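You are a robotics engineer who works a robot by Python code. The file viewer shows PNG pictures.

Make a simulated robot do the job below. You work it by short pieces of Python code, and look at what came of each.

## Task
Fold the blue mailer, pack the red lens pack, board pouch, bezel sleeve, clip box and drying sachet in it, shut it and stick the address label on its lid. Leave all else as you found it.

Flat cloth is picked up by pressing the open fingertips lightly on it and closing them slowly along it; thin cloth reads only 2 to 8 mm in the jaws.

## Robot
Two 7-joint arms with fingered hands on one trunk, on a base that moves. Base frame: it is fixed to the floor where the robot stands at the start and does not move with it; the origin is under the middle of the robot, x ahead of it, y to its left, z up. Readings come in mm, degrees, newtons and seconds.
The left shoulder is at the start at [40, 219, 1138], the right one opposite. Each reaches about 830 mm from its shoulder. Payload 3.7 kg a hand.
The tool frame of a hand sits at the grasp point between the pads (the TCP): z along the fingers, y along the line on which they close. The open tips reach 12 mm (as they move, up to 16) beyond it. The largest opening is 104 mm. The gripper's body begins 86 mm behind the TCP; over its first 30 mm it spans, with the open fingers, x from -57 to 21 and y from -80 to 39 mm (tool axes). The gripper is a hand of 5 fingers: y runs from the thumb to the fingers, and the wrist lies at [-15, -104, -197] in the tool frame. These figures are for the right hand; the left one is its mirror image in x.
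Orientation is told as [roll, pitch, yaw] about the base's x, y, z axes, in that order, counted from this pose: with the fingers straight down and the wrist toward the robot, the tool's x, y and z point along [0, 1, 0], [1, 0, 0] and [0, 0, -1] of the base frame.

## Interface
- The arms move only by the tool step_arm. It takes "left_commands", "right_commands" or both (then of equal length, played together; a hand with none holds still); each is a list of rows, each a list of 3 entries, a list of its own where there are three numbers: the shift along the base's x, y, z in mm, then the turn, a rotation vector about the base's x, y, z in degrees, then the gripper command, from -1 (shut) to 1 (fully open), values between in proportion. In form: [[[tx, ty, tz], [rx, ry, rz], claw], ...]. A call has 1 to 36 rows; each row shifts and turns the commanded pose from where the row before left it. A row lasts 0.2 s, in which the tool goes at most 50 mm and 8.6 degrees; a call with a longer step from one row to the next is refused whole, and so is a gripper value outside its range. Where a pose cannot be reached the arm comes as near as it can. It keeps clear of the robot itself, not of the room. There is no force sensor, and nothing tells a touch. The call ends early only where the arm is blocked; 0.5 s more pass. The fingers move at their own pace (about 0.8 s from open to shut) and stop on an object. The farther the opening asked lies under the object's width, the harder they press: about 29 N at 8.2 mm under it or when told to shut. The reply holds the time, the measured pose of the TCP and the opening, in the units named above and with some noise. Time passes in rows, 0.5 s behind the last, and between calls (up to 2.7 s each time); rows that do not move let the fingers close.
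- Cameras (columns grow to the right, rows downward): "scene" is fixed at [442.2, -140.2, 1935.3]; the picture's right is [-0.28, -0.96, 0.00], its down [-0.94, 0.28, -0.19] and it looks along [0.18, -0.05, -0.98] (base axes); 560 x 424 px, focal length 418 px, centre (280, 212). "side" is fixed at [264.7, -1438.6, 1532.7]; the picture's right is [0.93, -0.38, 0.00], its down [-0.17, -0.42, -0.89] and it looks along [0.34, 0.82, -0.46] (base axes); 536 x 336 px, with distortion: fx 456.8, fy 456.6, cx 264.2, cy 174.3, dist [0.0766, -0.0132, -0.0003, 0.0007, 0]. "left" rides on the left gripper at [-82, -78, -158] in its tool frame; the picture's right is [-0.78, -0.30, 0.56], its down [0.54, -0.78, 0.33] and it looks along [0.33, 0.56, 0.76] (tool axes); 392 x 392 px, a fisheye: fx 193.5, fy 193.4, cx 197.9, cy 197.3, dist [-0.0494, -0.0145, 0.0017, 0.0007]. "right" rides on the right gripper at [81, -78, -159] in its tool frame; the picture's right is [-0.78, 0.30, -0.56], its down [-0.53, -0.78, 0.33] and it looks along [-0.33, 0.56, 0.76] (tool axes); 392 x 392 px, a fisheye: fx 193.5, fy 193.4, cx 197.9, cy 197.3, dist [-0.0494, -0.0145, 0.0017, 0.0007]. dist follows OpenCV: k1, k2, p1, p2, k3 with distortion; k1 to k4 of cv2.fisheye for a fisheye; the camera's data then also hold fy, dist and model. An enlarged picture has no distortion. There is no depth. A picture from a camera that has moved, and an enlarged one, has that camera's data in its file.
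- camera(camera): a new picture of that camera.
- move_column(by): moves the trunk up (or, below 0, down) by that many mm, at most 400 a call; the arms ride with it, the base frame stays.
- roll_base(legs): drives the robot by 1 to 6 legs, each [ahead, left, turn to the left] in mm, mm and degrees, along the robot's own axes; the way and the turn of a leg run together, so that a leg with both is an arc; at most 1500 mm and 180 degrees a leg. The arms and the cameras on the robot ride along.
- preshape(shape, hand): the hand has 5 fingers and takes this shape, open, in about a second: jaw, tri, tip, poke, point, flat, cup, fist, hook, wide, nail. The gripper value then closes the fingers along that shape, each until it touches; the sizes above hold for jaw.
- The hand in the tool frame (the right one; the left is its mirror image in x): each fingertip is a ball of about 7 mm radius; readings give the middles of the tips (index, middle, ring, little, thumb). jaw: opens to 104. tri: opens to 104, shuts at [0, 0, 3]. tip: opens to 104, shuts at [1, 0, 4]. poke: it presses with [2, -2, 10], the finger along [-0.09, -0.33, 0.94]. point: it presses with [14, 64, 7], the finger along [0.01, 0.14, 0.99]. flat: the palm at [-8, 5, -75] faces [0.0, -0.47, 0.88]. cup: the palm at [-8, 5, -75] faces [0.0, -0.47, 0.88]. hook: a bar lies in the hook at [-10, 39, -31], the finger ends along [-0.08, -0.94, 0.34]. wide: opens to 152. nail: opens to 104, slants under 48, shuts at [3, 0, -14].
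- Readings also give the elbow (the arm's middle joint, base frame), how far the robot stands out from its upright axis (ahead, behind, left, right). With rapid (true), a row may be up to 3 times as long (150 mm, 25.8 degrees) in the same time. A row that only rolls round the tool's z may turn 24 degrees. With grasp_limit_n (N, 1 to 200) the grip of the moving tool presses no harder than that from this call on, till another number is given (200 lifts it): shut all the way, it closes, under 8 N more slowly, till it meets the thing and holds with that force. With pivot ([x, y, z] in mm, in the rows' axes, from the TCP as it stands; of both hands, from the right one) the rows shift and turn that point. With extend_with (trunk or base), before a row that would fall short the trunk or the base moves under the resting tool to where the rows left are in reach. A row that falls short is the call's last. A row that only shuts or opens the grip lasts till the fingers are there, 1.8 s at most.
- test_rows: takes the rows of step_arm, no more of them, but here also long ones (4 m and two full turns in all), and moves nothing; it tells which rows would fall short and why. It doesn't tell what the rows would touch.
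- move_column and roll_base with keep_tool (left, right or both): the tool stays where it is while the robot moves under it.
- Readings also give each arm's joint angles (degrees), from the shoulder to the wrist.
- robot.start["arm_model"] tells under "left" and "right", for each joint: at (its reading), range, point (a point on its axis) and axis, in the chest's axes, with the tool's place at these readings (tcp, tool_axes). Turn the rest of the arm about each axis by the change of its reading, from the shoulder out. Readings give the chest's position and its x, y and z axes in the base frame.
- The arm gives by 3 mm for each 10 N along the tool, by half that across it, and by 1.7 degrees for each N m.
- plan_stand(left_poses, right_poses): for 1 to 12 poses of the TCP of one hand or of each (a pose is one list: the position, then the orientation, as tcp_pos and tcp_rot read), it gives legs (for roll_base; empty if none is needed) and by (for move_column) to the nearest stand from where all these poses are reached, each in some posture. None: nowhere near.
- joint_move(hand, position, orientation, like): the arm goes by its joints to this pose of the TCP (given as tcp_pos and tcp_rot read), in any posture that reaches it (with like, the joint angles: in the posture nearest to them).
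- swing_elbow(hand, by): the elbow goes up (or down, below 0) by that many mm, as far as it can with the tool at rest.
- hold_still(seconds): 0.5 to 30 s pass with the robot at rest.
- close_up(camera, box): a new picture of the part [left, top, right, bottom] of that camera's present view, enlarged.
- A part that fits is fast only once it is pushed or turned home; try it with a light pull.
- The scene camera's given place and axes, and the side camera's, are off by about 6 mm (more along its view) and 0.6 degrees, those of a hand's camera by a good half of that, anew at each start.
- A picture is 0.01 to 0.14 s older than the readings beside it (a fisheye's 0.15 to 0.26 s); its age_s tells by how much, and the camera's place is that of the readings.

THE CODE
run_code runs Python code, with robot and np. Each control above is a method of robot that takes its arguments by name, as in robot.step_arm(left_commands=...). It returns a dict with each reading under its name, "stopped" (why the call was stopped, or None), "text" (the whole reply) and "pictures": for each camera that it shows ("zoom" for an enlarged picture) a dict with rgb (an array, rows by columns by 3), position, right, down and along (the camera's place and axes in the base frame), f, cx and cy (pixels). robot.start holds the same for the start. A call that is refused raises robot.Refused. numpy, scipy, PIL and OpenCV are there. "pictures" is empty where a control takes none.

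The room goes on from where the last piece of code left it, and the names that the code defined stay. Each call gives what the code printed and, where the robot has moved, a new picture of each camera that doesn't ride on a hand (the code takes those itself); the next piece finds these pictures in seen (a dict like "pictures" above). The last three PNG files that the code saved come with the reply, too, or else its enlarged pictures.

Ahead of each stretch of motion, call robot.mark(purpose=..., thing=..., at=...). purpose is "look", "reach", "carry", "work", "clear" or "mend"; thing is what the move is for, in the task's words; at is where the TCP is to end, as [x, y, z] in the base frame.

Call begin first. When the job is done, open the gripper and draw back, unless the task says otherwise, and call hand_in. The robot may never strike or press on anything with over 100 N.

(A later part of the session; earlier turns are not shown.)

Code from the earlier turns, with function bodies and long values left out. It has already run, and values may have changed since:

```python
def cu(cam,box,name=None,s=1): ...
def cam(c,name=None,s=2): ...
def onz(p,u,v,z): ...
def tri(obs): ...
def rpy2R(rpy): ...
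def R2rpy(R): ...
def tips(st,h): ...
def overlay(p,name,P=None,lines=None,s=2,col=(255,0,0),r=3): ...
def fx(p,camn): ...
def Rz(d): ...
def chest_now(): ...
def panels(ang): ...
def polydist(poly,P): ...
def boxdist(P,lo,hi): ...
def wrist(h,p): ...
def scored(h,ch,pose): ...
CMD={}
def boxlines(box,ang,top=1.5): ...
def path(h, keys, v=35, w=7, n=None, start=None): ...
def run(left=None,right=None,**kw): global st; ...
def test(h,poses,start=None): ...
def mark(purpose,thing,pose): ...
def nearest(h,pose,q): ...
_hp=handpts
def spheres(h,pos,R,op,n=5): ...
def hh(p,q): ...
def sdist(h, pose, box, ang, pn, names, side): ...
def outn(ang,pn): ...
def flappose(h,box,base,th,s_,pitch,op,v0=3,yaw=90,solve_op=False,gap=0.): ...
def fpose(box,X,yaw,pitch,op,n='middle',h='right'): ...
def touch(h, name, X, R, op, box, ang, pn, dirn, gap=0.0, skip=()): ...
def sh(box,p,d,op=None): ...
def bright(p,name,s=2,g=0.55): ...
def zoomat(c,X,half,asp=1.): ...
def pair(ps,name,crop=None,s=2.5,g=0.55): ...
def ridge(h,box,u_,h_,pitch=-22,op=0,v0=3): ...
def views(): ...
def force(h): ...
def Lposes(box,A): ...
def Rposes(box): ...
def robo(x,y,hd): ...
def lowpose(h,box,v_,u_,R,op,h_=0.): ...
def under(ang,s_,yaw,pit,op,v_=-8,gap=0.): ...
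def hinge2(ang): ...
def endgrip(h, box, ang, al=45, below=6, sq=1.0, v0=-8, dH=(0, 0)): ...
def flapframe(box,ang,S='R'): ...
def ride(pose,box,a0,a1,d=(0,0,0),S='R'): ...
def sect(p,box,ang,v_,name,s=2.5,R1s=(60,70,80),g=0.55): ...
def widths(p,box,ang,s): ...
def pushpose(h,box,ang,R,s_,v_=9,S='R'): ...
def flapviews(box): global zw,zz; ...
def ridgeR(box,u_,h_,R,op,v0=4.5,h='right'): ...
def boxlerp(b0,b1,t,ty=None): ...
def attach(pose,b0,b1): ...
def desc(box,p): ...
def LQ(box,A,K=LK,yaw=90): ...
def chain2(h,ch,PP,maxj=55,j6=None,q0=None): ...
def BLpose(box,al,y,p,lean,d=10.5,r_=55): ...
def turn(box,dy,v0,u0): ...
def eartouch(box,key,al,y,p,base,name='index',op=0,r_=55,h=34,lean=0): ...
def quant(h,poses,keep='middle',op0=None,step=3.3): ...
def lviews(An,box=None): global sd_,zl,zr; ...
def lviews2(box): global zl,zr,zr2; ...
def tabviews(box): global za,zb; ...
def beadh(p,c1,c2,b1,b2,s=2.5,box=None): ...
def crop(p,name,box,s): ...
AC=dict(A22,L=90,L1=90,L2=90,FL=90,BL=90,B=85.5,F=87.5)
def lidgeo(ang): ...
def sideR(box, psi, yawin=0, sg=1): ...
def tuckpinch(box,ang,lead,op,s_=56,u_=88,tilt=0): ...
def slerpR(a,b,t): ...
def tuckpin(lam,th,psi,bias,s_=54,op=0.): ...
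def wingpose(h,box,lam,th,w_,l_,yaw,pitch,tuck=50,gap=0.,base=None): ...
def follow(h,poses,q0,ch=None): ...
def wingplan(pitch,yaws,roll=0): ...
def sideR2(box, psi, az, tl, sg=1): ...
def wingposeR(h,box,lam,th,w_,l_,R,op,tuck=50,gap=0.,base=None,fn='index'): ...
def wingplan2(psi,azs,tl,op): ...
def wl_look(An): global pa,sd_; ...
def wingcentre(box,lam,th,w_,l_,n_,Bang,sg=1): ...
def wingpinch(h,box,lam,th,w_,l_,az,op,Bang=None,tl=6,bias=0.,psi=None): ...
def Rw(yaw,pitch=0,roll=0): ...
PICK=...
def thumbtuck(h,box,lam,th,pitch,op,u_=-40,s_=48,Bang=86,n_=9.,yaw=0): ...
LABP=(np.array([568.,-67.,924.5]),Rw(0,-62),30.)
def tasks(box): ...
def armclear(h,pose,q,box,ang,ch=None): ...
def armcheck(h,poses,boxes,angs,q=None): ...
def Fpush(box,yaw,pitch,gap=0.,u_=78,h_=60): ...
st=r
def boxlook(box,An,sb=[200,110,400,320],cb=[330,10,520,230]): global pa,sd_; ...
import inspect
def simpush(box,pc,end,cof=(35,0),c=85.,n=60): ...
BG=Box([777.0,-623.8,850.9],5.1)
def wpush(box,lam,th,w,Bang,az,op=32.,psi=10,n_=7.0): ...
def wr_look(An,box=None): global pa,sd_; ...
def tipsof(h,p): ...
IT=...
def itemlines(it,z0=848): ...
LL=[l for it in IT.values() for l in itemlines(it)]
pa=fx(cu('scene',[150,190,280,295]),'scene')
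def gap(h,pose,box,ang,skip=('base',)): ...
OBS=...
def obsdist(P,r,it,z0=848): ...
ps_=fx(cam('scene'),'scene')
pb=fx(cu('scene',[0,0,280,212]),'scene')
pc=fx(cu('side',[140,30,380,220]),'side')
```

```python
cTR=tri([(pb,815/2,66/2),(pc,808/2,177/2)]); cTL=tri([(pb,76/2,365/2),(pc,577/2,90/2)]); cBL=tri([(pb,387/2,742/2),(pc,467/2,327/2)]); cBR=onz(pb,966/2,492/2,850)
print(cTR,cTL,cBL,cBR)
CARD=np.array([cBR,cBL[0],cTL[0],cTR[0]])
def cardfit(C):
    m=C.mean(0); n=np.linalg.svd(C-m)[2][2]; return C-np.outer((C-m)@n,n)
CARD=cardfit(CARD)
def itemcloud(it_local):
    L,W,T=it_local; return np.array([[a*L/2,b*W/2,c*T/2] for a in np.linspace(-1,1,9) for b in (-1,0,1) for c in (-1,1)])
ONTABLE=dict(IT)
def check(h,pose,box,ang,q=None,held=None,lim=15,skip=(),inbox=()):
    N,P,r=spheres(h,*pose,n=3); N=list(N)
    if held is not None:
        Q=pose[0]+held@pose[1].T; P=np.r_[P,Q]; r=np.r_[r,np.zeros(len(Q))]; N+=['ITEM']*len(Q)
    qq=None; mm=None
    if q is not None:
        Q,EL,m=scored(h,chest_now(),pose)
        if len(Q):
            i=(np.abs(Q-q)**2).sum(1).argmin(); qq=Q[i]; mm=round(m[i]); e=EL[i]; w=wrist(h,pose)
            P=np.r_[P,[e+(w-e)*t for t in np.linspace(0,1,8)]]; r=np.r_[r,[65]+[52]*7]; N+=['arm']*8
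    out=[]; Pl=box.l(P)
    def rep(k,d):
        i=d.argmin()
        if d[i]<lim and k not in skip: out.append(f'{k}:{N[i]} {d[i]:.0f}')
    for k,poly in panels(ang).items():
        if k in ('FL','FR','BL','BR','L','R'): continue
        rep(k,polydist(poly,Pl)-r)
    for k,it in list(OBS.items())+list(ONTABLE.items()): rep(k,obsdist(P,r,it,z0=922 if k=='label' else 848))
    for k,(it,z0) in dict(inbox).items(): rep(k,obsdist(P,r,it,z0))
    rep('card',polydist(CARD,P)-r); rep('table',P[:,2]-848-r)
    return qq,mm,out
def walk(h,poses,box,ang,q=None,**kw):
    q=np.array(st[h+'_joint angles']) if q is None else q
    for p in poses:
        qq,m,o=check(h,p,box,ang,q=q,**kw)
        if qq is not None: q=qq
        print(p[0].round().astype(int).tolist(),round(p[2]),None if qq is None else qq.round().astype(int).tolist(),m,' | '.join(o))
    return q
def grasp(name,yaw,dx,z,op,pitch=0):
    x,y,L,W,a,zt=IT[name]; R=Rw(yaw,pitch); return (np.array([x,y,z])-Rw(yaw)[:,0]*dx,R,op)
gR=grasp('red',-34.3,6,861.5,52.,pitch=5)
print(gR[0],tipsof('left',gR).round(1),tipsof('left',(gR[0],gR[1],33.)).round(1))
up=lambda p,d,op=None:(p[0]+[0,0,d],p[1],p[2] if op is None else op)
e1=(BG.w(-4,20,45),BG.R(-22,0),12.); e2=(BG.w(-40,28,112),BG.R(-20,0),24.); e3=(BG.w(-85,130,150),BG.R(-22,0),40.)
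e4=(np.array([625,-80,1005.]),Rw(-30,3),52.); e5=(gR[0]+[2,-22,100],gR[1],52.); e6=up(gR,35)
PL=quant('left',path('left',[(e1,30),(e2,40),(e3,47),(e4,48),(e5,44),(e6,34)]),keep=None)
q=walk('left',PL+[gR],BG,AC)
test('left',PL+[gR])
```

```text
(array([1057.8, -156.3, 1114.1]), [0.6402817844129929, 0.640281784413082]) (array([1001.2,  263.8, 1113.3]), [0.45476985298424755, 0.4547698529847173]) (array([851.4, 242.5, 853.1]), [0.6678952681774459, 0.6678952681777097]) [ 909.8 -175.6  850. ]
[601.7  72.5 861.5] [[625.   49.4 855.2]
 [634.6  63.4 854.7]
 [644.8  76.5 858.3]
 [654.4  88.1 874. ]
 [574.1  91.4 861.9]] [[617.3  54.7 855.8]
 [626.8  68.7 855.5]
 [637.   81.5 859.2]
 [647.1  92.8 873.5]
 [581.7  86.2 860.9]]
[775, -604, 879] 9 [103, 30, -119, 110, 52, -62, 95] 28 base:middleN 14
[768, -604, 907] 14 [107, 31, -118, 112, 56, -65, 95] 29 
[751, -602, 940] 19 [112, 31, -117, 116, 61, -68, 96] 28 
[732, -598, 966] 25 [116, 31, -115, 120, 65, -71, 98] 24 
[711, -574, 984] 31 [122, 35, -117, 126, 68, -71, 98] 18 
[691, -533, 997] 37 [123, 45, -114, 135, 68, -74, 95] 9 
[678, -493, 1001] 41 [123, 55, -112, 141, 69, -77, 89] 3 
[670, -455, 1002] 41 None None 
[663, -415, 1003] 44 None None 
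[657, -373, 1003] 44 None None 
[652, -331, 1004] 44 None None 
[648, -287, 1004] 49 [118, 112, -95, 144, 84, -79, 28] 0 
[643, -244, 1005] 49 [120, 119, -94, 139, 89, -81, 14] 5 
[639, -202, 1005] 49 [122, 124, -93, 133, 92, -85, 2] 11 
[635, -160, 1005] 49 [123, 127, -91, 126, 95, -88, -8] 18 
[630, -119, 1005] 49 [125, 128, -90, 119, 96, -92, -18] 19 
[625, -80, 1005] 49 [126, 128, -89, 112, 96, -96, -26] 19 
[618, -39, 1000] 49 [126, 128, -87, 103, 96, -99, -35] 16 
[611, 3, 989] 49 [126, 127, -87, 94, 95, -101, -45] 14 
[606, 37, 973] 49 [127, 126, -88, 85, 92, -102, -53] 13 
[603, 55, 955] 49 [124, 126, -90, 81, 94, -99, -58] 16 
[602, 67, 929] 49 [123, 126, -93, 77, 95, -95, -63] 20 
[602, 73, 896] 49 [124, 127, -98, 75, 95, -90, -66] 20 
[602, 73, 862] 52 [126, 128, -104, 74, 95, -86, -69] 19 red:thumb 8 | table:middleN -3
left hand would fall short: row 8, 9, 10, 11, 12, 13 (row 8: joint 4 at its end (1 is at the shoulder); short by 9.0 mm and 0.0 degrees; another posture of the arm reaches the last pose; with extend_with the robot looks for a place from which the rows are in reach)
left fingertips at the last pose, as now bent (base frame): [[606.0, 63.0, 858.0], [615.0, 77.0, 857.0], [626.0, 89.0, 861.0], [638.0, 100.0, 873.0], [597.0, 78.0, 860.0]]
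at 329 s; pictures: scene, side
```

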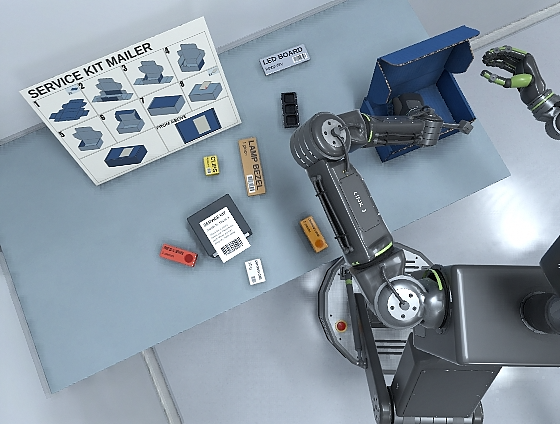

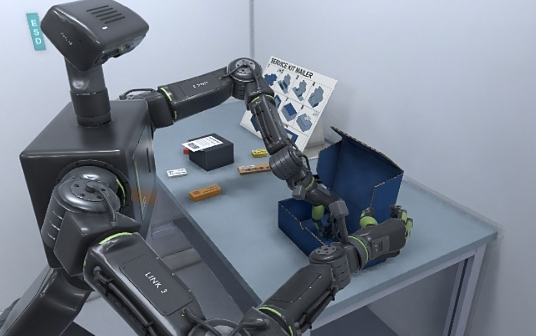

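```python
gR=grasp('red',-34.3,6,862.5,52.,pitch=4)
e1=(BG.w(-4,20,45),BG.R(-22,0),12.); e2=(BG.w(-30,30,110),BG.R(-22,0),24.); e3=(BG.w(-45,130,135),BG.R(-26,0),36.)
e3b=(np.array([735,-320,985.]),Rw(-28,2),46.)
e4=(np.array([680,-100,980.]),Rw(-32,3),52.); e5=(gR[0]+[12,-14,92],gR[1],52.); e6=up(gR,35)
PL=quant('left',path('left',[(e1,30),(e2,40),(e3,47),(e3b,48),(e4,48),(e5,44),(e6,34)]),keep=None)
q=walk('left',PL+[gR],BG,AC,lim=25)
test('left',PL+[gR])
K0=thumbtuck('right',BG,-5,55,-10,56.,u_=35,yaw=8)[0]; print(desc(BG,K0),K0[0])
WAIT=(BG.w(20,-300,250),BG.R(35,-20,-25),56.)
print(desc(BG,CMD['right']),desc(BG,WAIT),wrist('right',WAIT),wrist('right',CMD['right']))
```

```text
[775, -604, 878] 6 [103, 30, -119, 110, 52, -62, 95] 28 base:middleN 13 | table:middleN 16
[768, -604, 906] 14 [107, 31, -118, 112, 56, -64, 95] 29 
[755, -601, 942] 20 [112, 32, -117, 115, 62, -66, 94] 29 
[742, -594, 965] 25 [117, 33, -117, 119, 65, -67, 94] 25 
[730, -560, 978] 30 [123, 38, -122, 125, 67, -65, 93] 19 WL:little 18
[721, -513, 985] 35 [126, 50, -122, 131, 66, -65, 85] 13 WL:middle 16
[721, -473, 986] 35 [127, 60, -123, 134, 66, -65, 75] 10 
[725, -432, 986] 41 [129, 70, -124, 135, 69, -64, 63] 9 
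[730, -391, 986] 41 [134, 80, -128, 133, 73, -64, 49] 11 
[734, -350, 985] 45 [22, 85, -10, 131, 75, -72, 34] 13 
[735, -309, 985] 45 [32, 102, -30, 128, 86, -54, 26] 16 
[730, -269, 984] 45 [33, 113, -38, 125, 97, -43, 13] 19 
[721, -228, 984] 49 [40, 117, -48, 122, 106, -41, -1] 22 
[710, -188, 983] 49 [43, 122, -55, 119, 117, -40, -17] 25 
[696, -149, 982] 49 [53, 123, -64, 115, 120, -45, -26] 24 
[683, -111, 980] 49 [61, 124, -70, 110, 122, -51, -35] 23 
[671, -72, 979] 49 [67, 125, -75, 104, 124, -56, -43] 22 
[655, -30, 975] 49 [71, 126, -79, 97, 126, -61, -51] 21 
[638, 9, 970] 49 [74, 126, -82, 89, 127, -66, -59] 21 
[624, 41, 963] 49 [78, 125, -84, 82, 127, -71, -65] 22 disp:indexN 23
[613, 59, 954] 49 [75, 125, -86, 78, 131, -70, -71] 22 disp:indexN 22
[606, 69, 931] 49 [76, 124, -91, 76, 133, -68, -75] 23 
[602, 73, 898] 49 [78, 123, -98, 75, 135, -65, -79] 24 red:middle 20
[602, 73, 862] 52 [81, 122, -105, 73, 136, -61, -82] 25 disp:index 24 | red:thumb 8 | table:middleN -2
every row is in reach
left fingertips at the last pose, as now bent (base frame): [[605.0, 63.0, 859.0], [615.0, 77.0, 858.0], [626.0, 89.0, 862.0], [637.0, 101.0, 874.0], [596.0, 78.0, 861.0]]
([98.7, 39.8, 273.5], [0.0, -10.0, 8.0], 56) [ 871.7 -575.4 1124.4]
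([15.4, -154.2, 172.7], [84.0, -6.0, -36.0], 30) ([20.0, -300.0, 250.0], [-25.0, -20.0, 35.0], 56) [ 655.6 -971.2 1239.1] [ 615.4 -892.  1018.4]
at 329 s; pictures: scene, side
```

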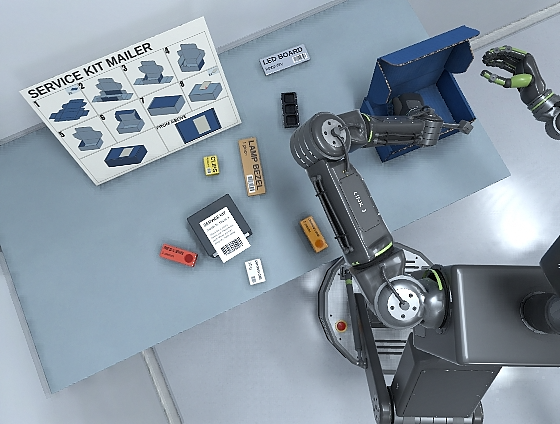

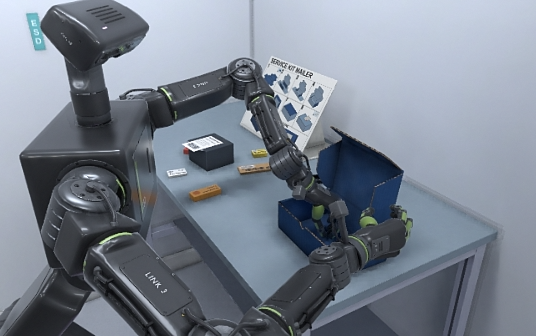

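```python
WAIT=(BG.w(30,-270,255),BG.R(5,-10,25),56.)
w1=(BG.w(15,-205,185),slerpR(CMD['right'][1],WAIT[1],0.2) if False else CMD['right'][1],36.)
w1=(BG.w(18,-205,190),slerpR(CMD['right'][1],WAIT[1],0.25),38.)
PR=quant('right',path('right',[(w1,25,6),(WAIT,25,7)]),keep=None)
q=walk('right',PR,BG,AC,lim=30)
test('right',PR)
KT=[thumbtuck('right',BG,la,th,pt,56.,u_=35,yaw=8)[0] for la,th,pt in [(-5,55,-10),(8,78,-12),(22,95,-18),(42,103,-30),(62,104,-42),(75,98,-46),(88,90,-50)]]
PT=path('right',[up(KT[0],40)]+KT,start=WAIT)
test('right',PR+PT)
for f in follow('right',PT,q)[::2]: print(f)
```

```text
[809, -796, 1029] 30 [68, 50, -80, 97, 148, 4, 5] 16 
[811, -815, 1035] 36 [73, 51, -81, 94, 128, -3, 23] 36 
[814, -829, 1042] 36 [77, 52, -83, 90, 135, -10, 14] 29 
[816, -841, 1050] 41 [81, 51, -85, 86, 135, -17, 11] 29 
[819, -853, 1058] 41 [85, 50, -86, 82, 135, -24, 8] 29 
[821, -863, 1066] 46 [89, 48, -88, 77, 134, -31, 6] 30 
[824, -873, 1075] 46 [93, 46, -89, 72, 132, -38, 3] 32 
[826, -881, 1085] 51 [96, 43, -89, 67, 130, -45, 0] 34 
[828, -887, 1095] 51 [99, 40, -90, 62, 127, -51, -3] 37 
[831, -890, 1106] 56 [102, 37, -89, 57, 124, -58, -7] 40 
every row is in reach
right fingertips at the last pose, as now bent (base frame): [[851.0, -876.0, 1109.0], [856.0, -891.0, 1102.0], [859.0, -907.0, 1099.0], [863.0, -925.0, 1104.0], [809.0, -890.0, 1100.0]]
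right hand would fall short: row 30, 31, 32, 33, 34, 35 (row 30: the arm would meet the other arm; short by 23.0 mm and 6.0 degrees; another posture of the arm reaches the last pose; with extend_with the robot looks for a place from which the rows are in reach)
right fingertips at the last pose, as now bent (base frame): [[731.0, -579.0, 929.0], [736.0, -595.0, 930.0], [736.0, -612.0, 932.0], [731.0, -628.0, 941.0], [704.0, -591.0, 895.0]]
([106, 34, -93, 64, 119, -53, 2], 45)
([113, 25, -100, 69, 112, -49, 17], 47)
([120, 15, -107, 67, 110, -47, 25], 38)
([125, 5, -113, 63, 113, -46, 29], 28)
([126, -3, -113, 58, 112, -47, 31], 20)
([124, -6, -110, 55, 108, -51, 32], 17)
([123, -6, -110, 56, 106, -50, 34], 17)
([123, -2, -113, 70, 97, -44, 47], 21)
([127, 5, -116, 91, 77, -40, 72], 28)
([121, 11, -114, 109, 44, -49, 98], 33)
([113, 12, -119, 121, 16, -63, 116], 23)
([101, 11, -124, 124, -6, -77, 121], 20)
([89, 11, -129, 119, -23, -83, 123], 18)
at 329 s; pictures: scene, side
```

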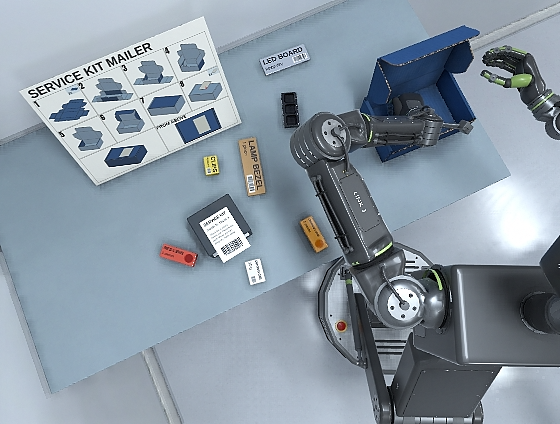

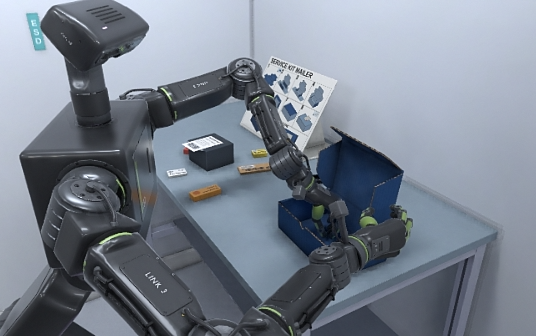

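```python
mark('reach','red lens pack',gR)
run(left=PL,right=PR)
pl=cam('left'); overlay(pl,'a.png',lines=LL,s=2.5)
pa=zoomat('scene',np.array([605,77,870.]),45); overlay(pa,'b.png',P=tips(st,'left'),lines=LL,s=2)
print(tips(st,'left').round(1))
```

```text
clock 334.7 rows 23
left tcp [602.1, 73.1, 898.0] off [0.4 0.6 0.5] rot off 0.5 open 48.3 q [127, 127, -97, 75, 93, -94, -66]
right tcp [831.6, -887.0, 1105.6] off [ 0.7  3.1 -0.3] rot off 0.3 open 54.6 q [102, 37, -90, 58, 123, -57, -5]
left joints allow a turn about the tool's z of: [110.0, -220.0]
right joints allow a turn about the tool's z of: [100.0, -30.0]
[[624.5  50.9 892.5]
 [634.8  64.4 891.5]
 [643.7  77.4 896. ]
 [655.8  88.7 907.4]
 [574.1  91.2 897.3]]
at 335 s; pictures: scene, side, a.png, b.png
```

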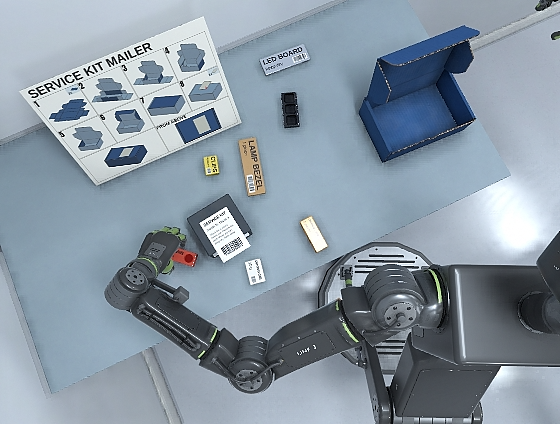

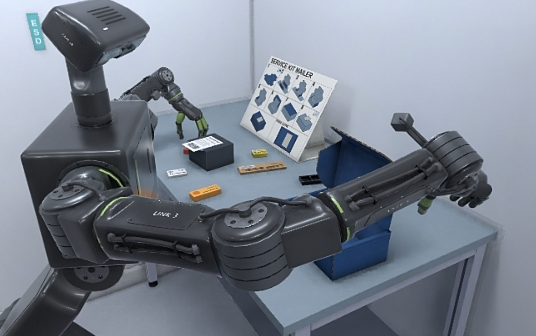

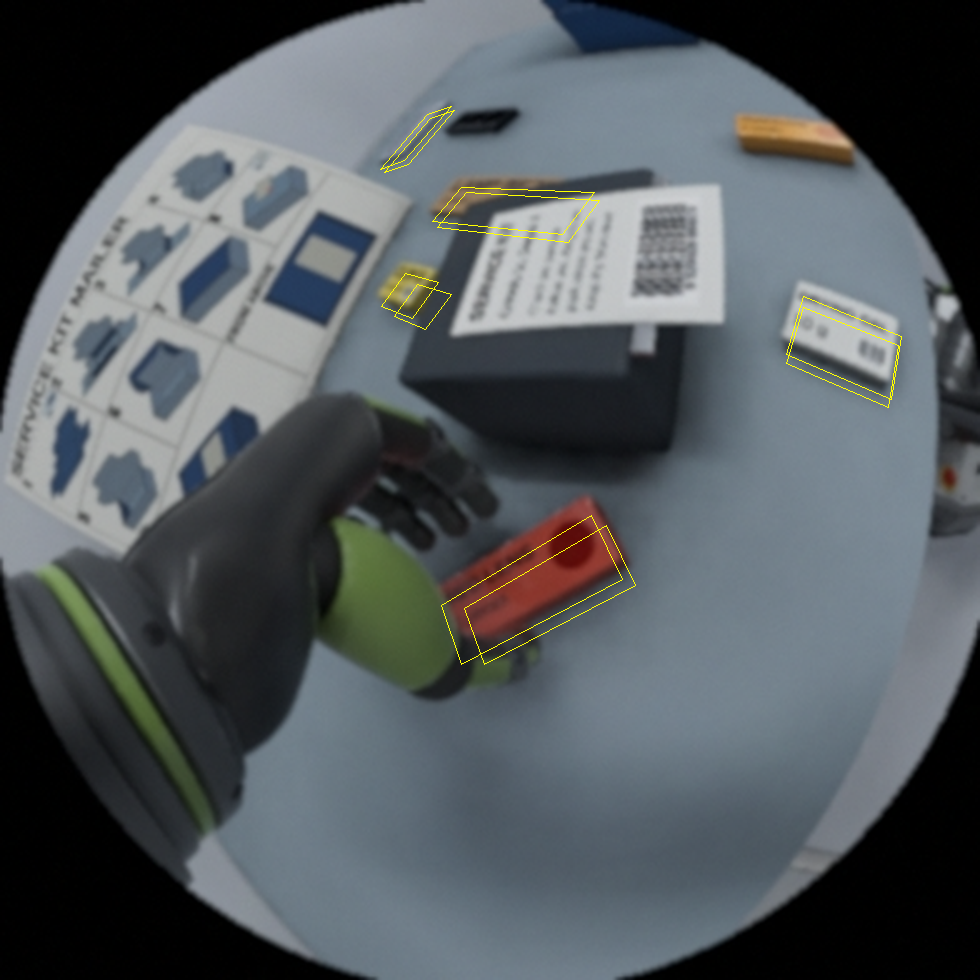

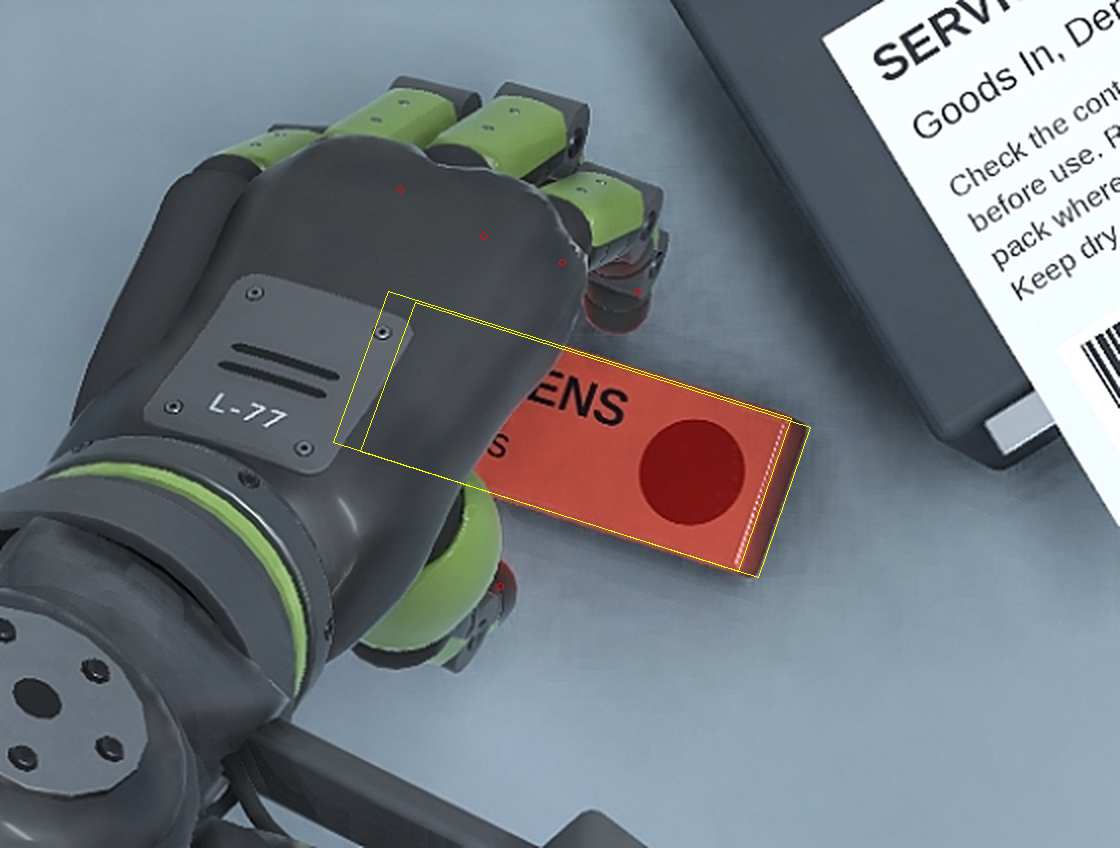

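```python
pl=cu('left',[130,130,290,290]); overlay(pl,'a.png',P=tips(st,'left'),lines=LL,s=2)
pa=zoomat('side',np.array([605,77,900.]),30); overlay(pa,'b.png',P=tips(st,'left'),lines=LL,s=2)
pb=fx(cu('scene',[345,10,515,180]),'scene'); overlay(pb,'c.png',lines=boxlines(BG,AC,0),s=2)
```

```text
at 335 s; pictures: a.png, b.png, c.png
```

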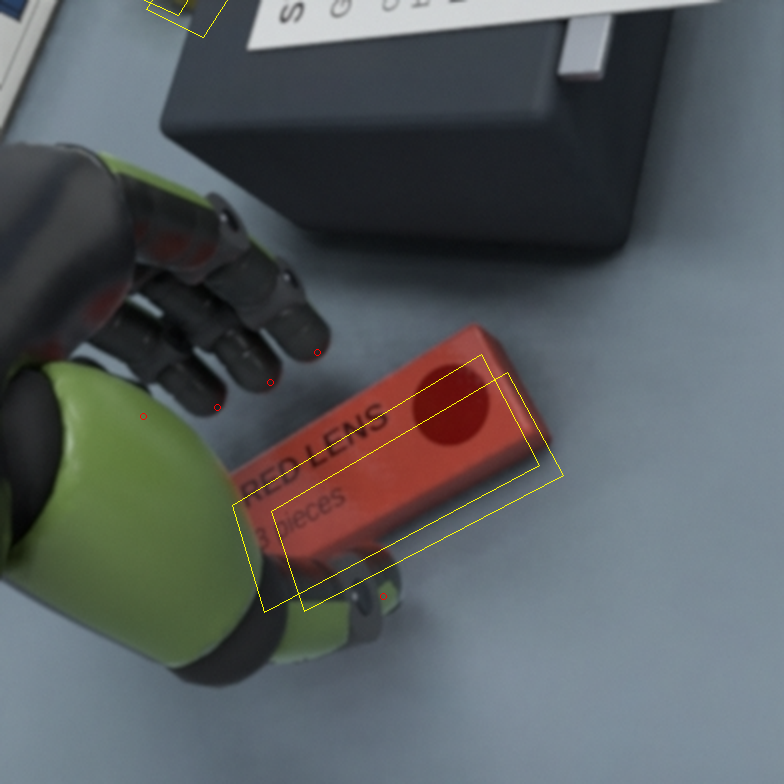

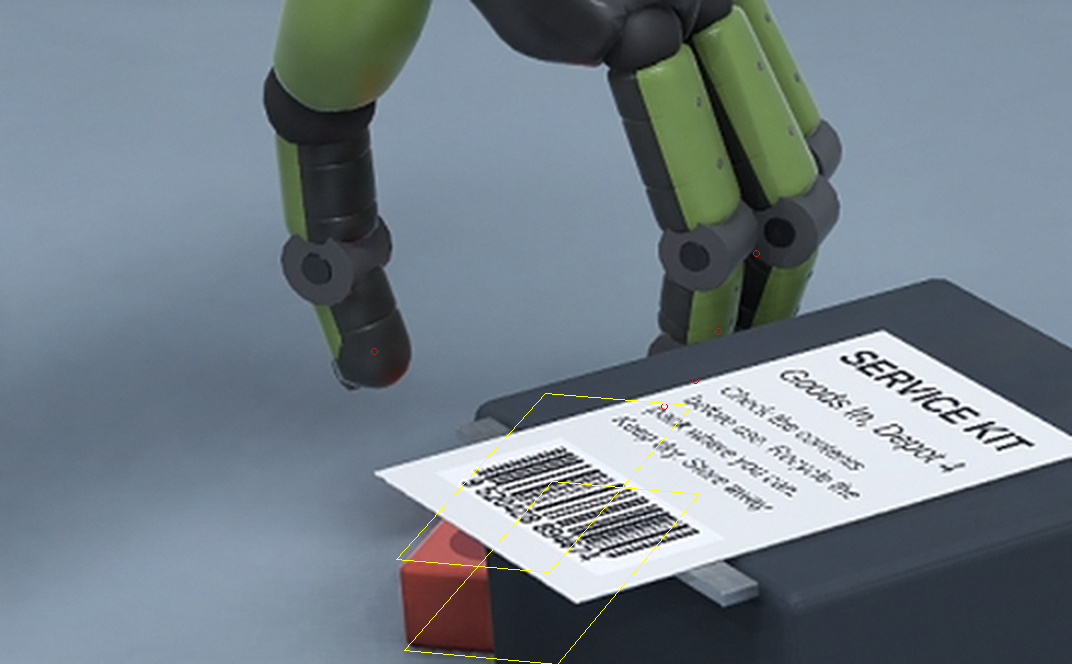

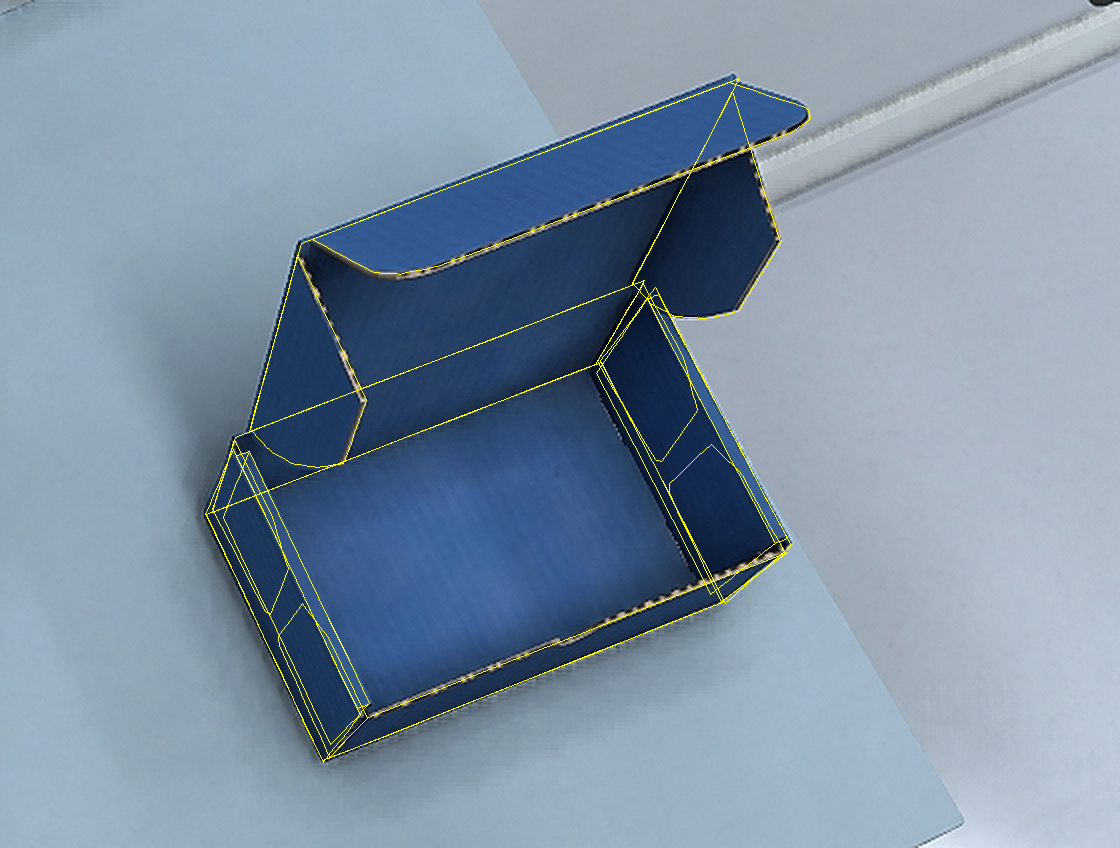

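```python
gR=(gR[0]+[0.5,-3.5,0],gR[1],CMD['left'][2])
P=path('left',[(up(gR,16),22),(gR,16)]); P=[(p[0],p[1],gR[2]) for p in P]
run(left=P+[(gR[0],gR[1],0.)],grasp_limit_n=15)
print(tips(st,'left').round(1))
pl=cu('left',[130,130,290,290]); overlay(pl,'a.png',P=tips(st,'left'),lines=LL,s=2)
def heldcloud(name,pose,shift=(0,0,0)):
    x,y,L,W,a,zt=IT[name]; C=np.array([x,y,(848+zt)/2])+shift
    return (C+itemcloud((L,W,zt-848))@Rz(a).T-pose[0])@pose[1]
HR=heldcloud('red',gR,(0.5,-3.5,0)); ONTABLE.pop('red',None)
pR=(BG.w(-31,43,15.5),BG.R(0,4),0.)
print(BG.l(pR[0]+HR@pR[1].T).min(0),BG.l(pR[0]+HR@pR[1].T).max(0))
def carry_keys(g,p,mid,hover=(-42,None,125)):
    l=BG.l(p[0]); return mid+[((BG.w(-52,l[1]+95,135),slerpR(mid[-1][0][1],p[1],0.75),g[2]),46),((BG.w(hover[0],l[1]+8,hover[2]-8),p[1],g[2]),40),((BG.w(l[0]+4,l[1],l[2]+32),p[1],g[2]),30)]
g0=(gR[0],gR[1],0.)
mid=[(up(g0,45),24),((g0[0]+[10,-14,100],g0[1],0.),36),((np.array([680,-100,985.]),Rw(-28,4),0.),46),((np.array([735,-320,990.]),Rw(-14,4),0.),48)]
PL=path('left',carry_keys(g0,pR,mid))
q=walk('left',PL+[pR,(BG.w(-28,43,15.5),pR[1],42.)],BG,AC,held=HR,lim=25)
test('left',PL+[pR])
```

```text
clock 336.8 rows 3
left tcp [603.0, 69.1, 862.6] off [0.8 0.1 0.1] rot off 0.5 open 33.7 q [129, 129, -102, 74, 93, -89, -68]
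right tcp [832.0, -886.8, 1105.9] off [1.1 3.3 0. ] rot off 0.3 open 54.6 q [102, 37, -90, 58, 123, -57, -5]
left joints allow a turn about the tool's z of: [110.0, -140.0]
[[617.1  51.9 856.9]
 [627.8  65.  857.4]
 [636.4  79.2 860.8]
 [646.1  93.  873.2]
 [581.2  84.4 861.1]]
[-47.5   4.5   1. ] [-14.5  93.5  21.5]
[602, 69, 881] 0 [124, 129, -100, 76, 96, -89, -66] 18 table:middleN 19
[602, 69, 904] 0 [123, 128, -96, 77, 96, -92, -65] 19 
[605, 65, 937] 0 [123, 126, -92, 78, 95, -96, -61] 19 disp:ITEM 21
[613, 54, 963] 0 [124, 124, -89, 80, 94, -99, -57] 16 
[625, 31, 972] 0 [122, 124, -89, 86, 96, -96, -51] 19 
[643, -6, 978] 0 [123, 124, -91, 94, 96, -94, -42] 21 
[662, -51, 982] 0 [125, 123, -94, 102, 94, -91, -31] 24 
[678, -94, 985] 0 [126, 121, -97, 109, 92, -88, -21] 26 
[691, -134, 986] 0 [126, 118, -100, 115, 90, -85, -11] 29 
[705, -174, 988] 0 [125, 114, -103, 120, 87, -81, 1] 24 
[718, -216, 989] 0 [125, 109, -106, 124, 83, -79, 13] 20 
[728, -258, 990] 0 [125, 102, -109, 127, 79, -77, 26] 17 
[734, -299, 990] 0 [127, 94, -113, 130, 76, -76, 39] 14 
[734, -340, 990] 0 [122, 86, -111, 132, 73, -76, 53] 12 
[729, -381, 989] 0 [122, 77, -113, 134, 71, -78, 68] 10 
[721, -423, 989] 0 [122, 66, -113, 134, 70, -80, 82] 10 
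[715, -462, 987] 0 [122, 55, -114, 133, 71, -81, 94] 11 
[713, -500, 985] 0 [122, 45, -116, 130, 73, -81, 103] 14 
[720, -543, 980] 0 [122, 35, -117, 123, 76, -79, 109] 21 
[729, -574, 971] 0 [117, 30, -113, 117, 75, -82, 111] 27 
[735, -580, 957] 0 [114, 29, -113, 116, 72, -82, 111] 28 L1:ITEM 21 | L2:ITEM 21
[741, -582, 931] 0 [110, 28, -114, 114, 68, -81, 112] 30 WL:little 22 | L1:ITEM 21 | L2:ITEM 19
[746, -583, 898] 0 [105, 27, -115, 113, 64, -79, 113] 31 F:thumb 25 | WL:palm2 22 | L1:little 18 | L2:little 18
[742, -584, 866] 0 [101, 27, -116, 112, 59, -79, 116] 31 base:middleN 1 | F:thumb 13 | L1:little 16 | L2:little 15 | table:middleN 4
[745, -583, 866] 42 [101, 27, -116, 112, 59, -79, 115] 31 base:middleN -1 | F:thumb 10 | L1:little 15 | L2:little 15 | table:middleN 2
every row is in reach
left fingertips at the last pose, as now bent (base frame): [[764.0, -587.0, 862.0], [764.0, -570.0, 861.0], [762.0, -554.0, 865.0], [761.0, -538.0, 877.0], [716.0, -586.0, 866.0]]
at 337 s; pictures: scene, side, a.png
```

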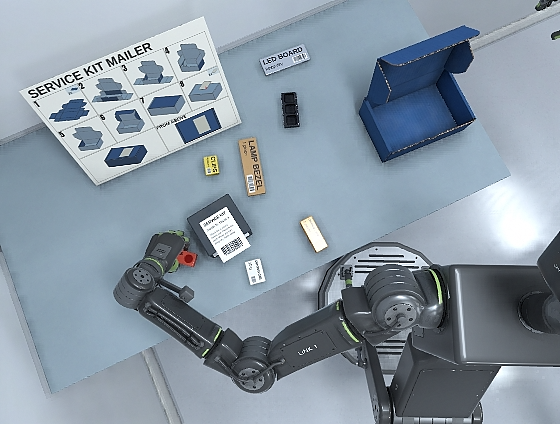

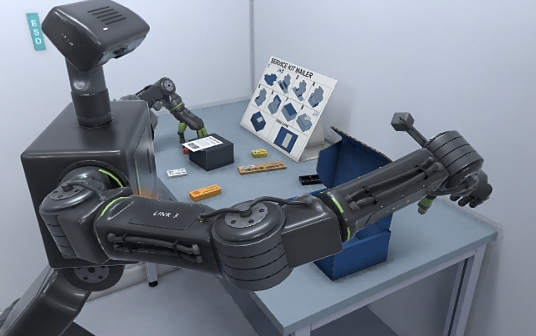

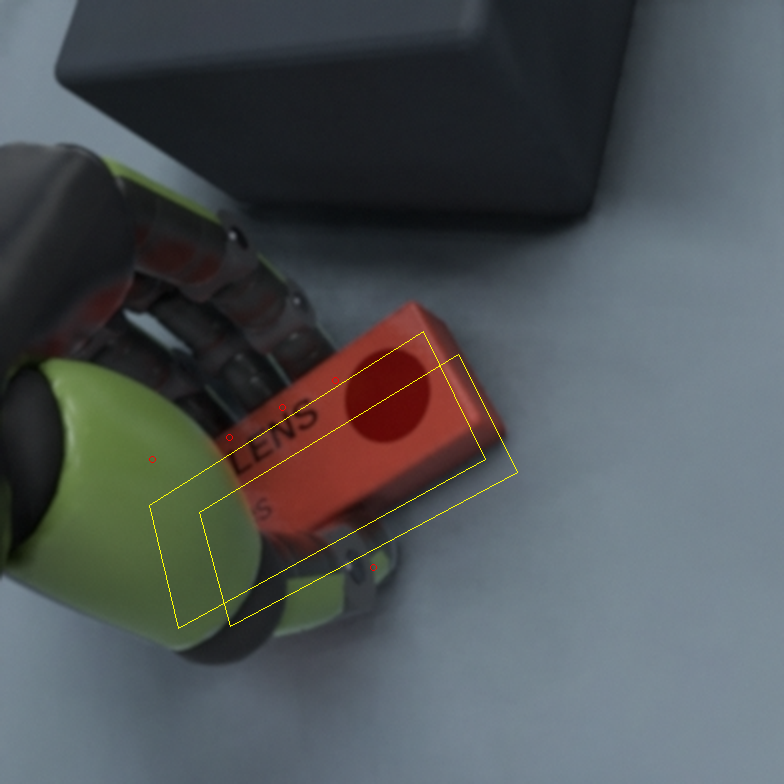

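```python
mark('carry','red lens pack',pR)
run(left=PL)
def inboxit(v,u,L,W,yaw,h0,h1): 
    c=BG.w(v,u,0); return ((c[0],c[1],L,W,BG.yaw+90+yaw,850.9+h1),850.9+h0)
def heldlines(pose,H):
    Q=pose[0]+H@pose[1].T; Q=Q.reshape(9,3,2,3); return [np.array([Q[0,0,c],Q[8,0,c],Q[8,2,c],Q[0,2,c],Q[0,0,c]]) for c in (0,1)]
def nowpose(h): return (np.array(st[h+'_tcp_pos']),rpy2R(st[h+'_tcp_rot']),st[h+'_opening'])
def packlook(H=None,extra=()):
    global pl,pb
    Ls=boxlines(BG,AC,0)+(heldlines(nowpose('left'),H) if H is not None else [])+list(extra)
    pb=fx(cu('scene',[350,50,490,175]),'scene'); overlay(pb,'a.png',lines=Ls,s=2)
    pl=cam('left'); bright(pl,'b.png',2.5)
    print(BG.l(tips(st,'left')).round(1))
packlook(HR)
```

```text
clock 342.0 rows 23
left tcp [744.2, -583.3, 899.8] off [-2.1  0.1  1.4] rot off 0.7 open 28.8 q [104, 29, -114, 114, 62, -80, 113]
right tcp [831.7, -888.4, 1105.9] off [0.8 1.7 0. ] rot off 0.1 open 54.6 q [102, 37, -90, 59, 123, -57, -5]
left joints allow a turn about the tool's z of: [70.0, -90.0]
[[ -7.9  37.4  44.4]
 [ -8.3  53.7  43.6]
 [ -8.3  71.8  47.5]
 [ -8.9  85.4  58.6]
 [-51.5  43.7  47.3]]
at 342 s; pictures: scene, side, a.png, b.png
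```

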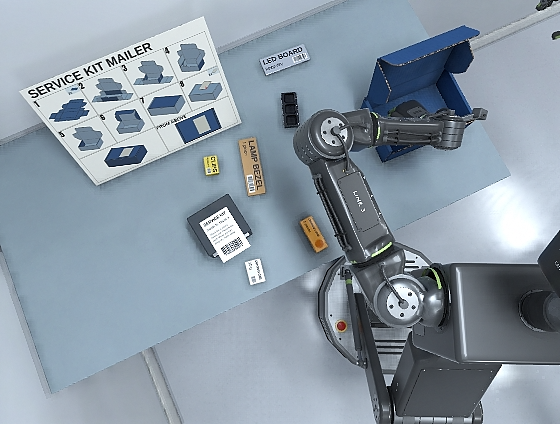

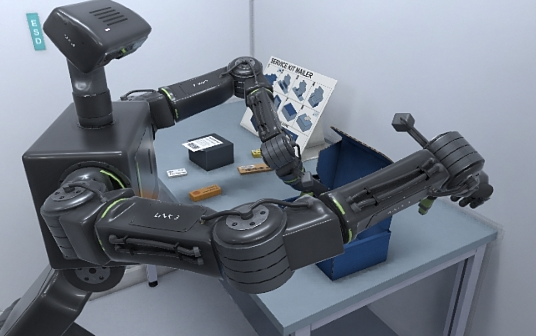

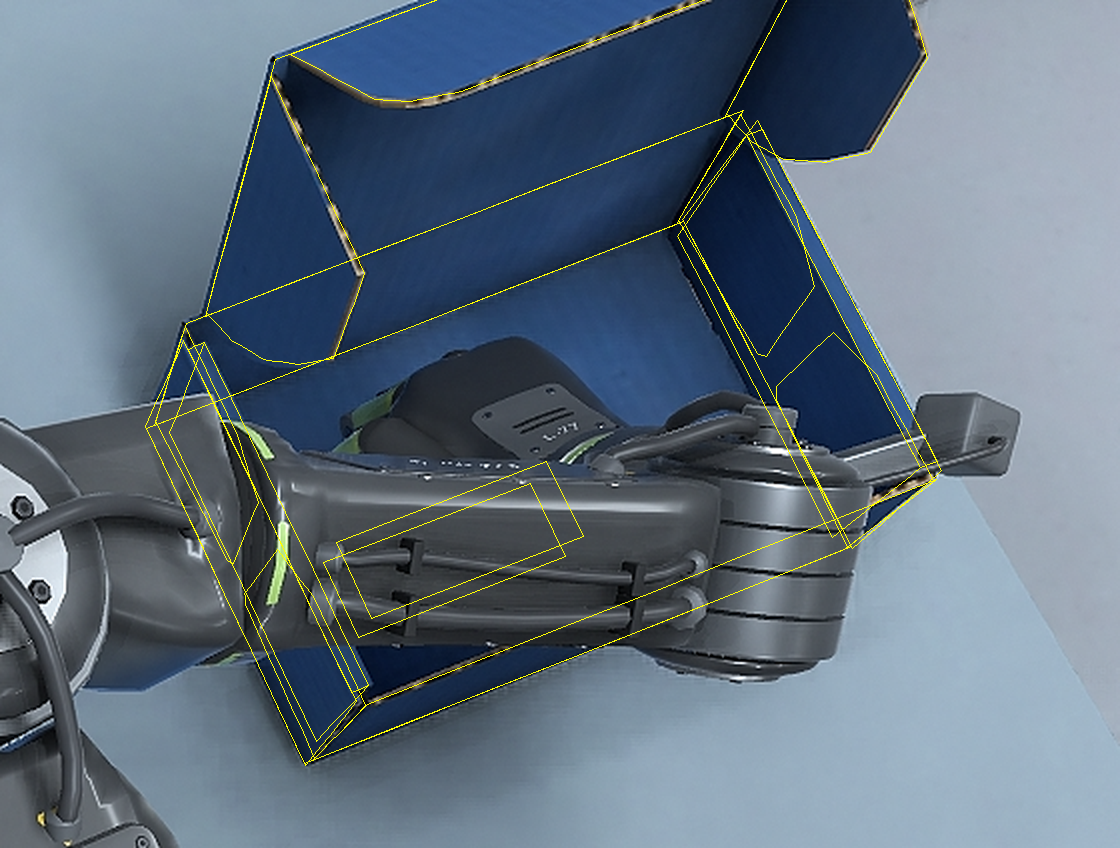

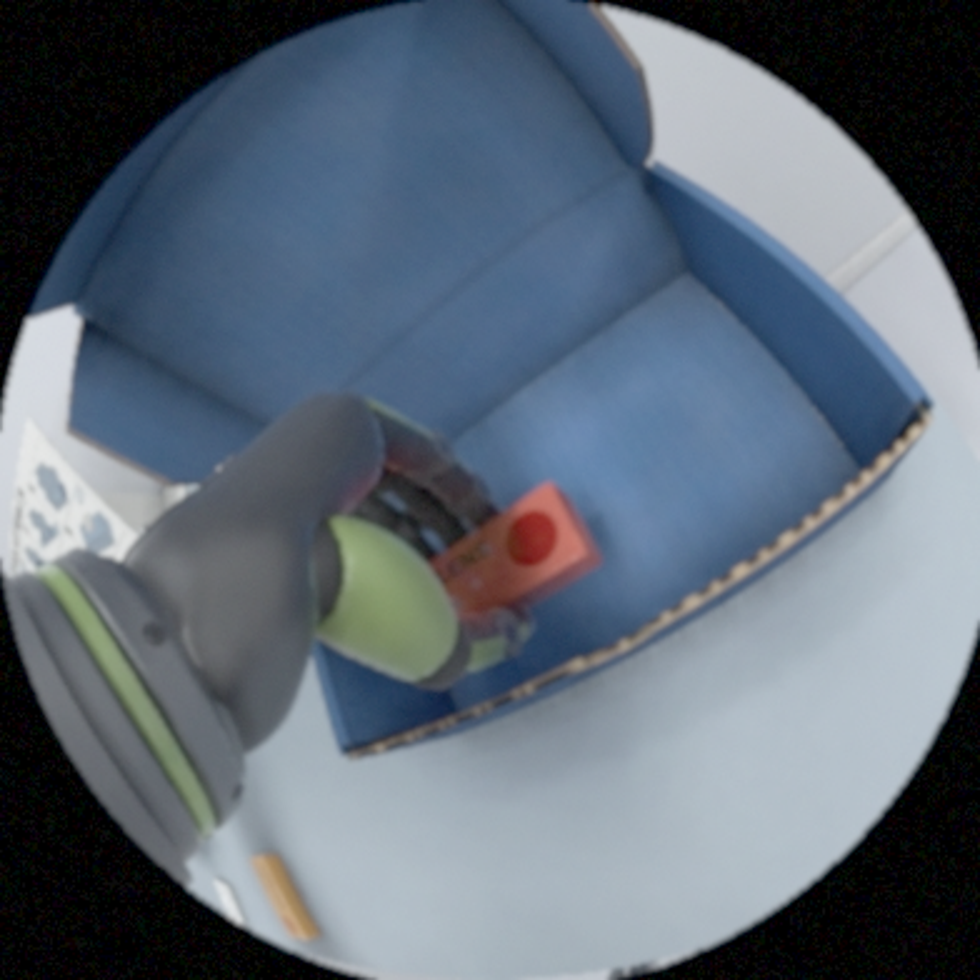

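```python
pR=(BG.w(-31,43,14.5),BG.R(0,4),0.)
rel=(BG.w(-29.5,43,15),pR[1],43.)
INBOX={'red':inboxit(-32,49,89,33,0,0,20.5)}
gB=grasp('board',5,8,860.0,70.)
Pd=path('left',[(up(pR,13),22),(pR,13)])
x1=(BG.w(-29,43,48),pR[1],43.); x2=(BG.w(-42,54,112),BG.R(0,3),46.); x3=(BG.w(-45,150,130),BG.R(0,2),52.)
x4=(BG.w(70,235,125),Rw(5,0),62.); x5=(gB[0]+[-30,-4,85],gB[1],70.); x6=up(gB,28)
Px=quant('left',path('left',[(x1,28),(x2,38),(x3,45),(x4,47),(x5,45),(x6,32)],start=rel),keep=None,op0=43.)
q=walk('left',Pd+[rel]+Px+[gB],BG,AC,lim=25,inbox=INBOX)
test('left',Pd+[rel]+Px+[gB])
```

```text
[742, -584, 878] 0 [103, 27, -116, 113, 60, -79, 115] 31 base:middleN 12 | F:thumb 16 | L1:little 16 | L2:little 15 | red:middleN -8 | table:middleN 15
[742, -584, 865] 0 [101, 27, -116, 113, 59, -79, 116] 31 base:middleN -0 | F:thumb 12 | L1:little 15 | L2:little 15 | red:thumb -16 | table:middleN 3
[744, -584, 866] 43 [101, 27, -116, 112, 59, -79, 116] 31 base:middleN -1 | F:thumb 8 | L1:little 15 | L2:little 15 | red:thumb 1 | table:middleN 2
[744, -584, 889] 43 [104, 28, -116, 113, 62, -79, 114] 31 base:middleN 22 | F:thumb 10 | L1:little 16 | L2:little 16 | red:middle 11
[742, -582, 920] 43 [109, 28, -115, 115, 67, -80, 113] 29 F:thumb 10 | WL:palm2 20 | L1:little 20 | L2:little 20
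[733, -577, 955] 43 [114, 29, -114, 117, 71, -82, 112] 27 F:thumbN 18 | WL:ring 22
[727, -560, 970] 47 [118, 32, -115, 121, 73, -82, 112] 23 WL:ring 16
[721, -516, 978] 47 [118, 42, -112, 128, 71, -85, 109] 16 WL:middle 18
[719, -475, 981] 52 [116, 51, -109, 133, 68, -88, 104] 11 
[736, -442, 980] 52 [122, 57, -118, 133, 67, -83, 99] 11 
[770, -411, 979] 58 [116, 64, -112, 128, 63, -82, 88] 16 
[810, -389, 977] 58 [119, 65, -118, 120, 63, -75, 81] 24 
[847, -379, 974] 63 [118, 64, -119, 112, 64, -71, 76] 28 
[889, -372, 971] 63 [115, 61, -118, 102, 66, -66, 70] 29 
[934, -366, 966] 67 [112, 56, -116, 90, 69, -62, 64] 31 
[976, -362, 960] 67 [108, 51, -115, 78, 72, -58, 57] 32 
[1010, -359, 951] 67 [104, 47, -114, 66, 77, -55, 50] 33 
[1031, -356, 941] 67 [101, 43, -114, 57, 80, -52, 45] 33 
[1046, -354, 918] 67 [97, 40, -113, 49, 83, -49, 41] 34 
[1055, -353, 888] 67 [92, 37, -112, 43, 84, -46, 38] 35 board:middle 23
[1055, -353, 860] 70 [89, 36, -111, 41, 84, -43, 38] 36 board:index 8 | table:middleN -2
every row is in reach
left fingertips at the last pose, as now bent (base frame): [[1076.0, -357.0, 857.0], [1075.0, -340.0, 857.0], [1073.0, -323.0, 861.0], [1070.0, -308.0, 873.0], [1033.0, -355.0, 858.0]]
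at 342 s; pictures: scene, side
```

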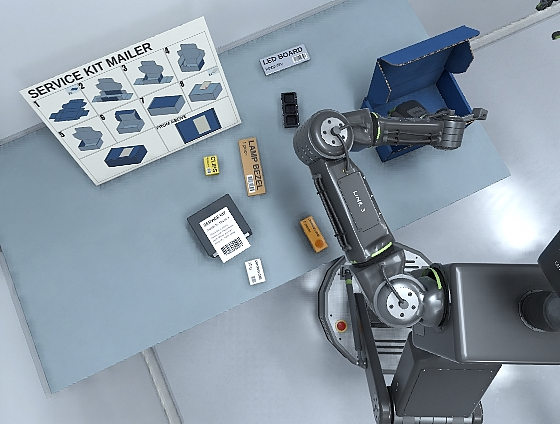

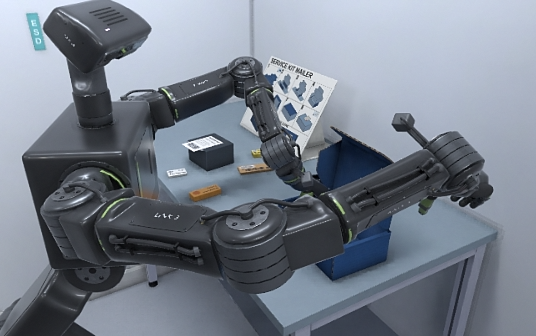

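```python
rel=(pR[0],pR[1],43.)
mark('carry','red lens pack',pR)
if run(left=Pd+[rel]):
    mark('reach','board pouch',gB)
    run(left=Px)
def picklook(name,half=45):
    global pl,pa,pb
    X=np.array([IT[name][0],IT[name][1],870.])
    pl=cu('left',[120,120,300,300]); overlay(pl,'a.png',P=tips(st,'left'),lines=itemlines(IT[name]),s=2)
    pa=zoomat('scene',X,half); overlay(pa,'b.png',P=tips(st,'left'),lines=itemlines(IT[name]),s=2)
    pb=fx(cu('scene',[350,50,490,175]),'scene'); overlay(pb,'c.png',lines=boxlines(BG,AC,0)+[l for it,z0 in INBOX.values() for l in itemlines(it,z0)[:1]],s=2)
    print(tips(st,'left').round(1))
picklook('board')
```

```text
clock 344.1 rows 3
left tcp [742.3, -583.8, 867.0] off [-0.  -0.1  1.6] rot off 0.4 open 43.8 q [100, 28, -115, 114, 58, -80, 116]
right tcp [831.9, -888.7, 1105.6] off [ 1.   1.4 -0.3] rot off 0.1 open 54.6 q [102, 37, -90, 59, 123, -57, -5]
left joints allow a turn about the tool's z of: [70.0, -90.0]
clock 348.1 rows 17
left tcp [1055.4, -352.9, 886.8] off [ 0.3  0.3 -1.2] rot off 0.3 open 68.2 q [92, 38, -109, 45, 82, -46, 39]
right tcp [831.0, -888.0, 1106.8] off [0.1 2.1 0.9] rot off 0.3 open 54.6 q [102, 37, -90, 59, 123, -57, -5]
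left joints allow a turn about the tool's z of: [30.0, -40.0]
[[1095.7 -355.5  883. ]
 [1095.4 -338.3  882.3]
 [1094.1 -322.3  886. ]
 [1091.9 -307.8  898.4]
 [1013.3 -356.7  883.8]]
at 348 s; pictures: scene, side, a.png, b.png, c.png
```

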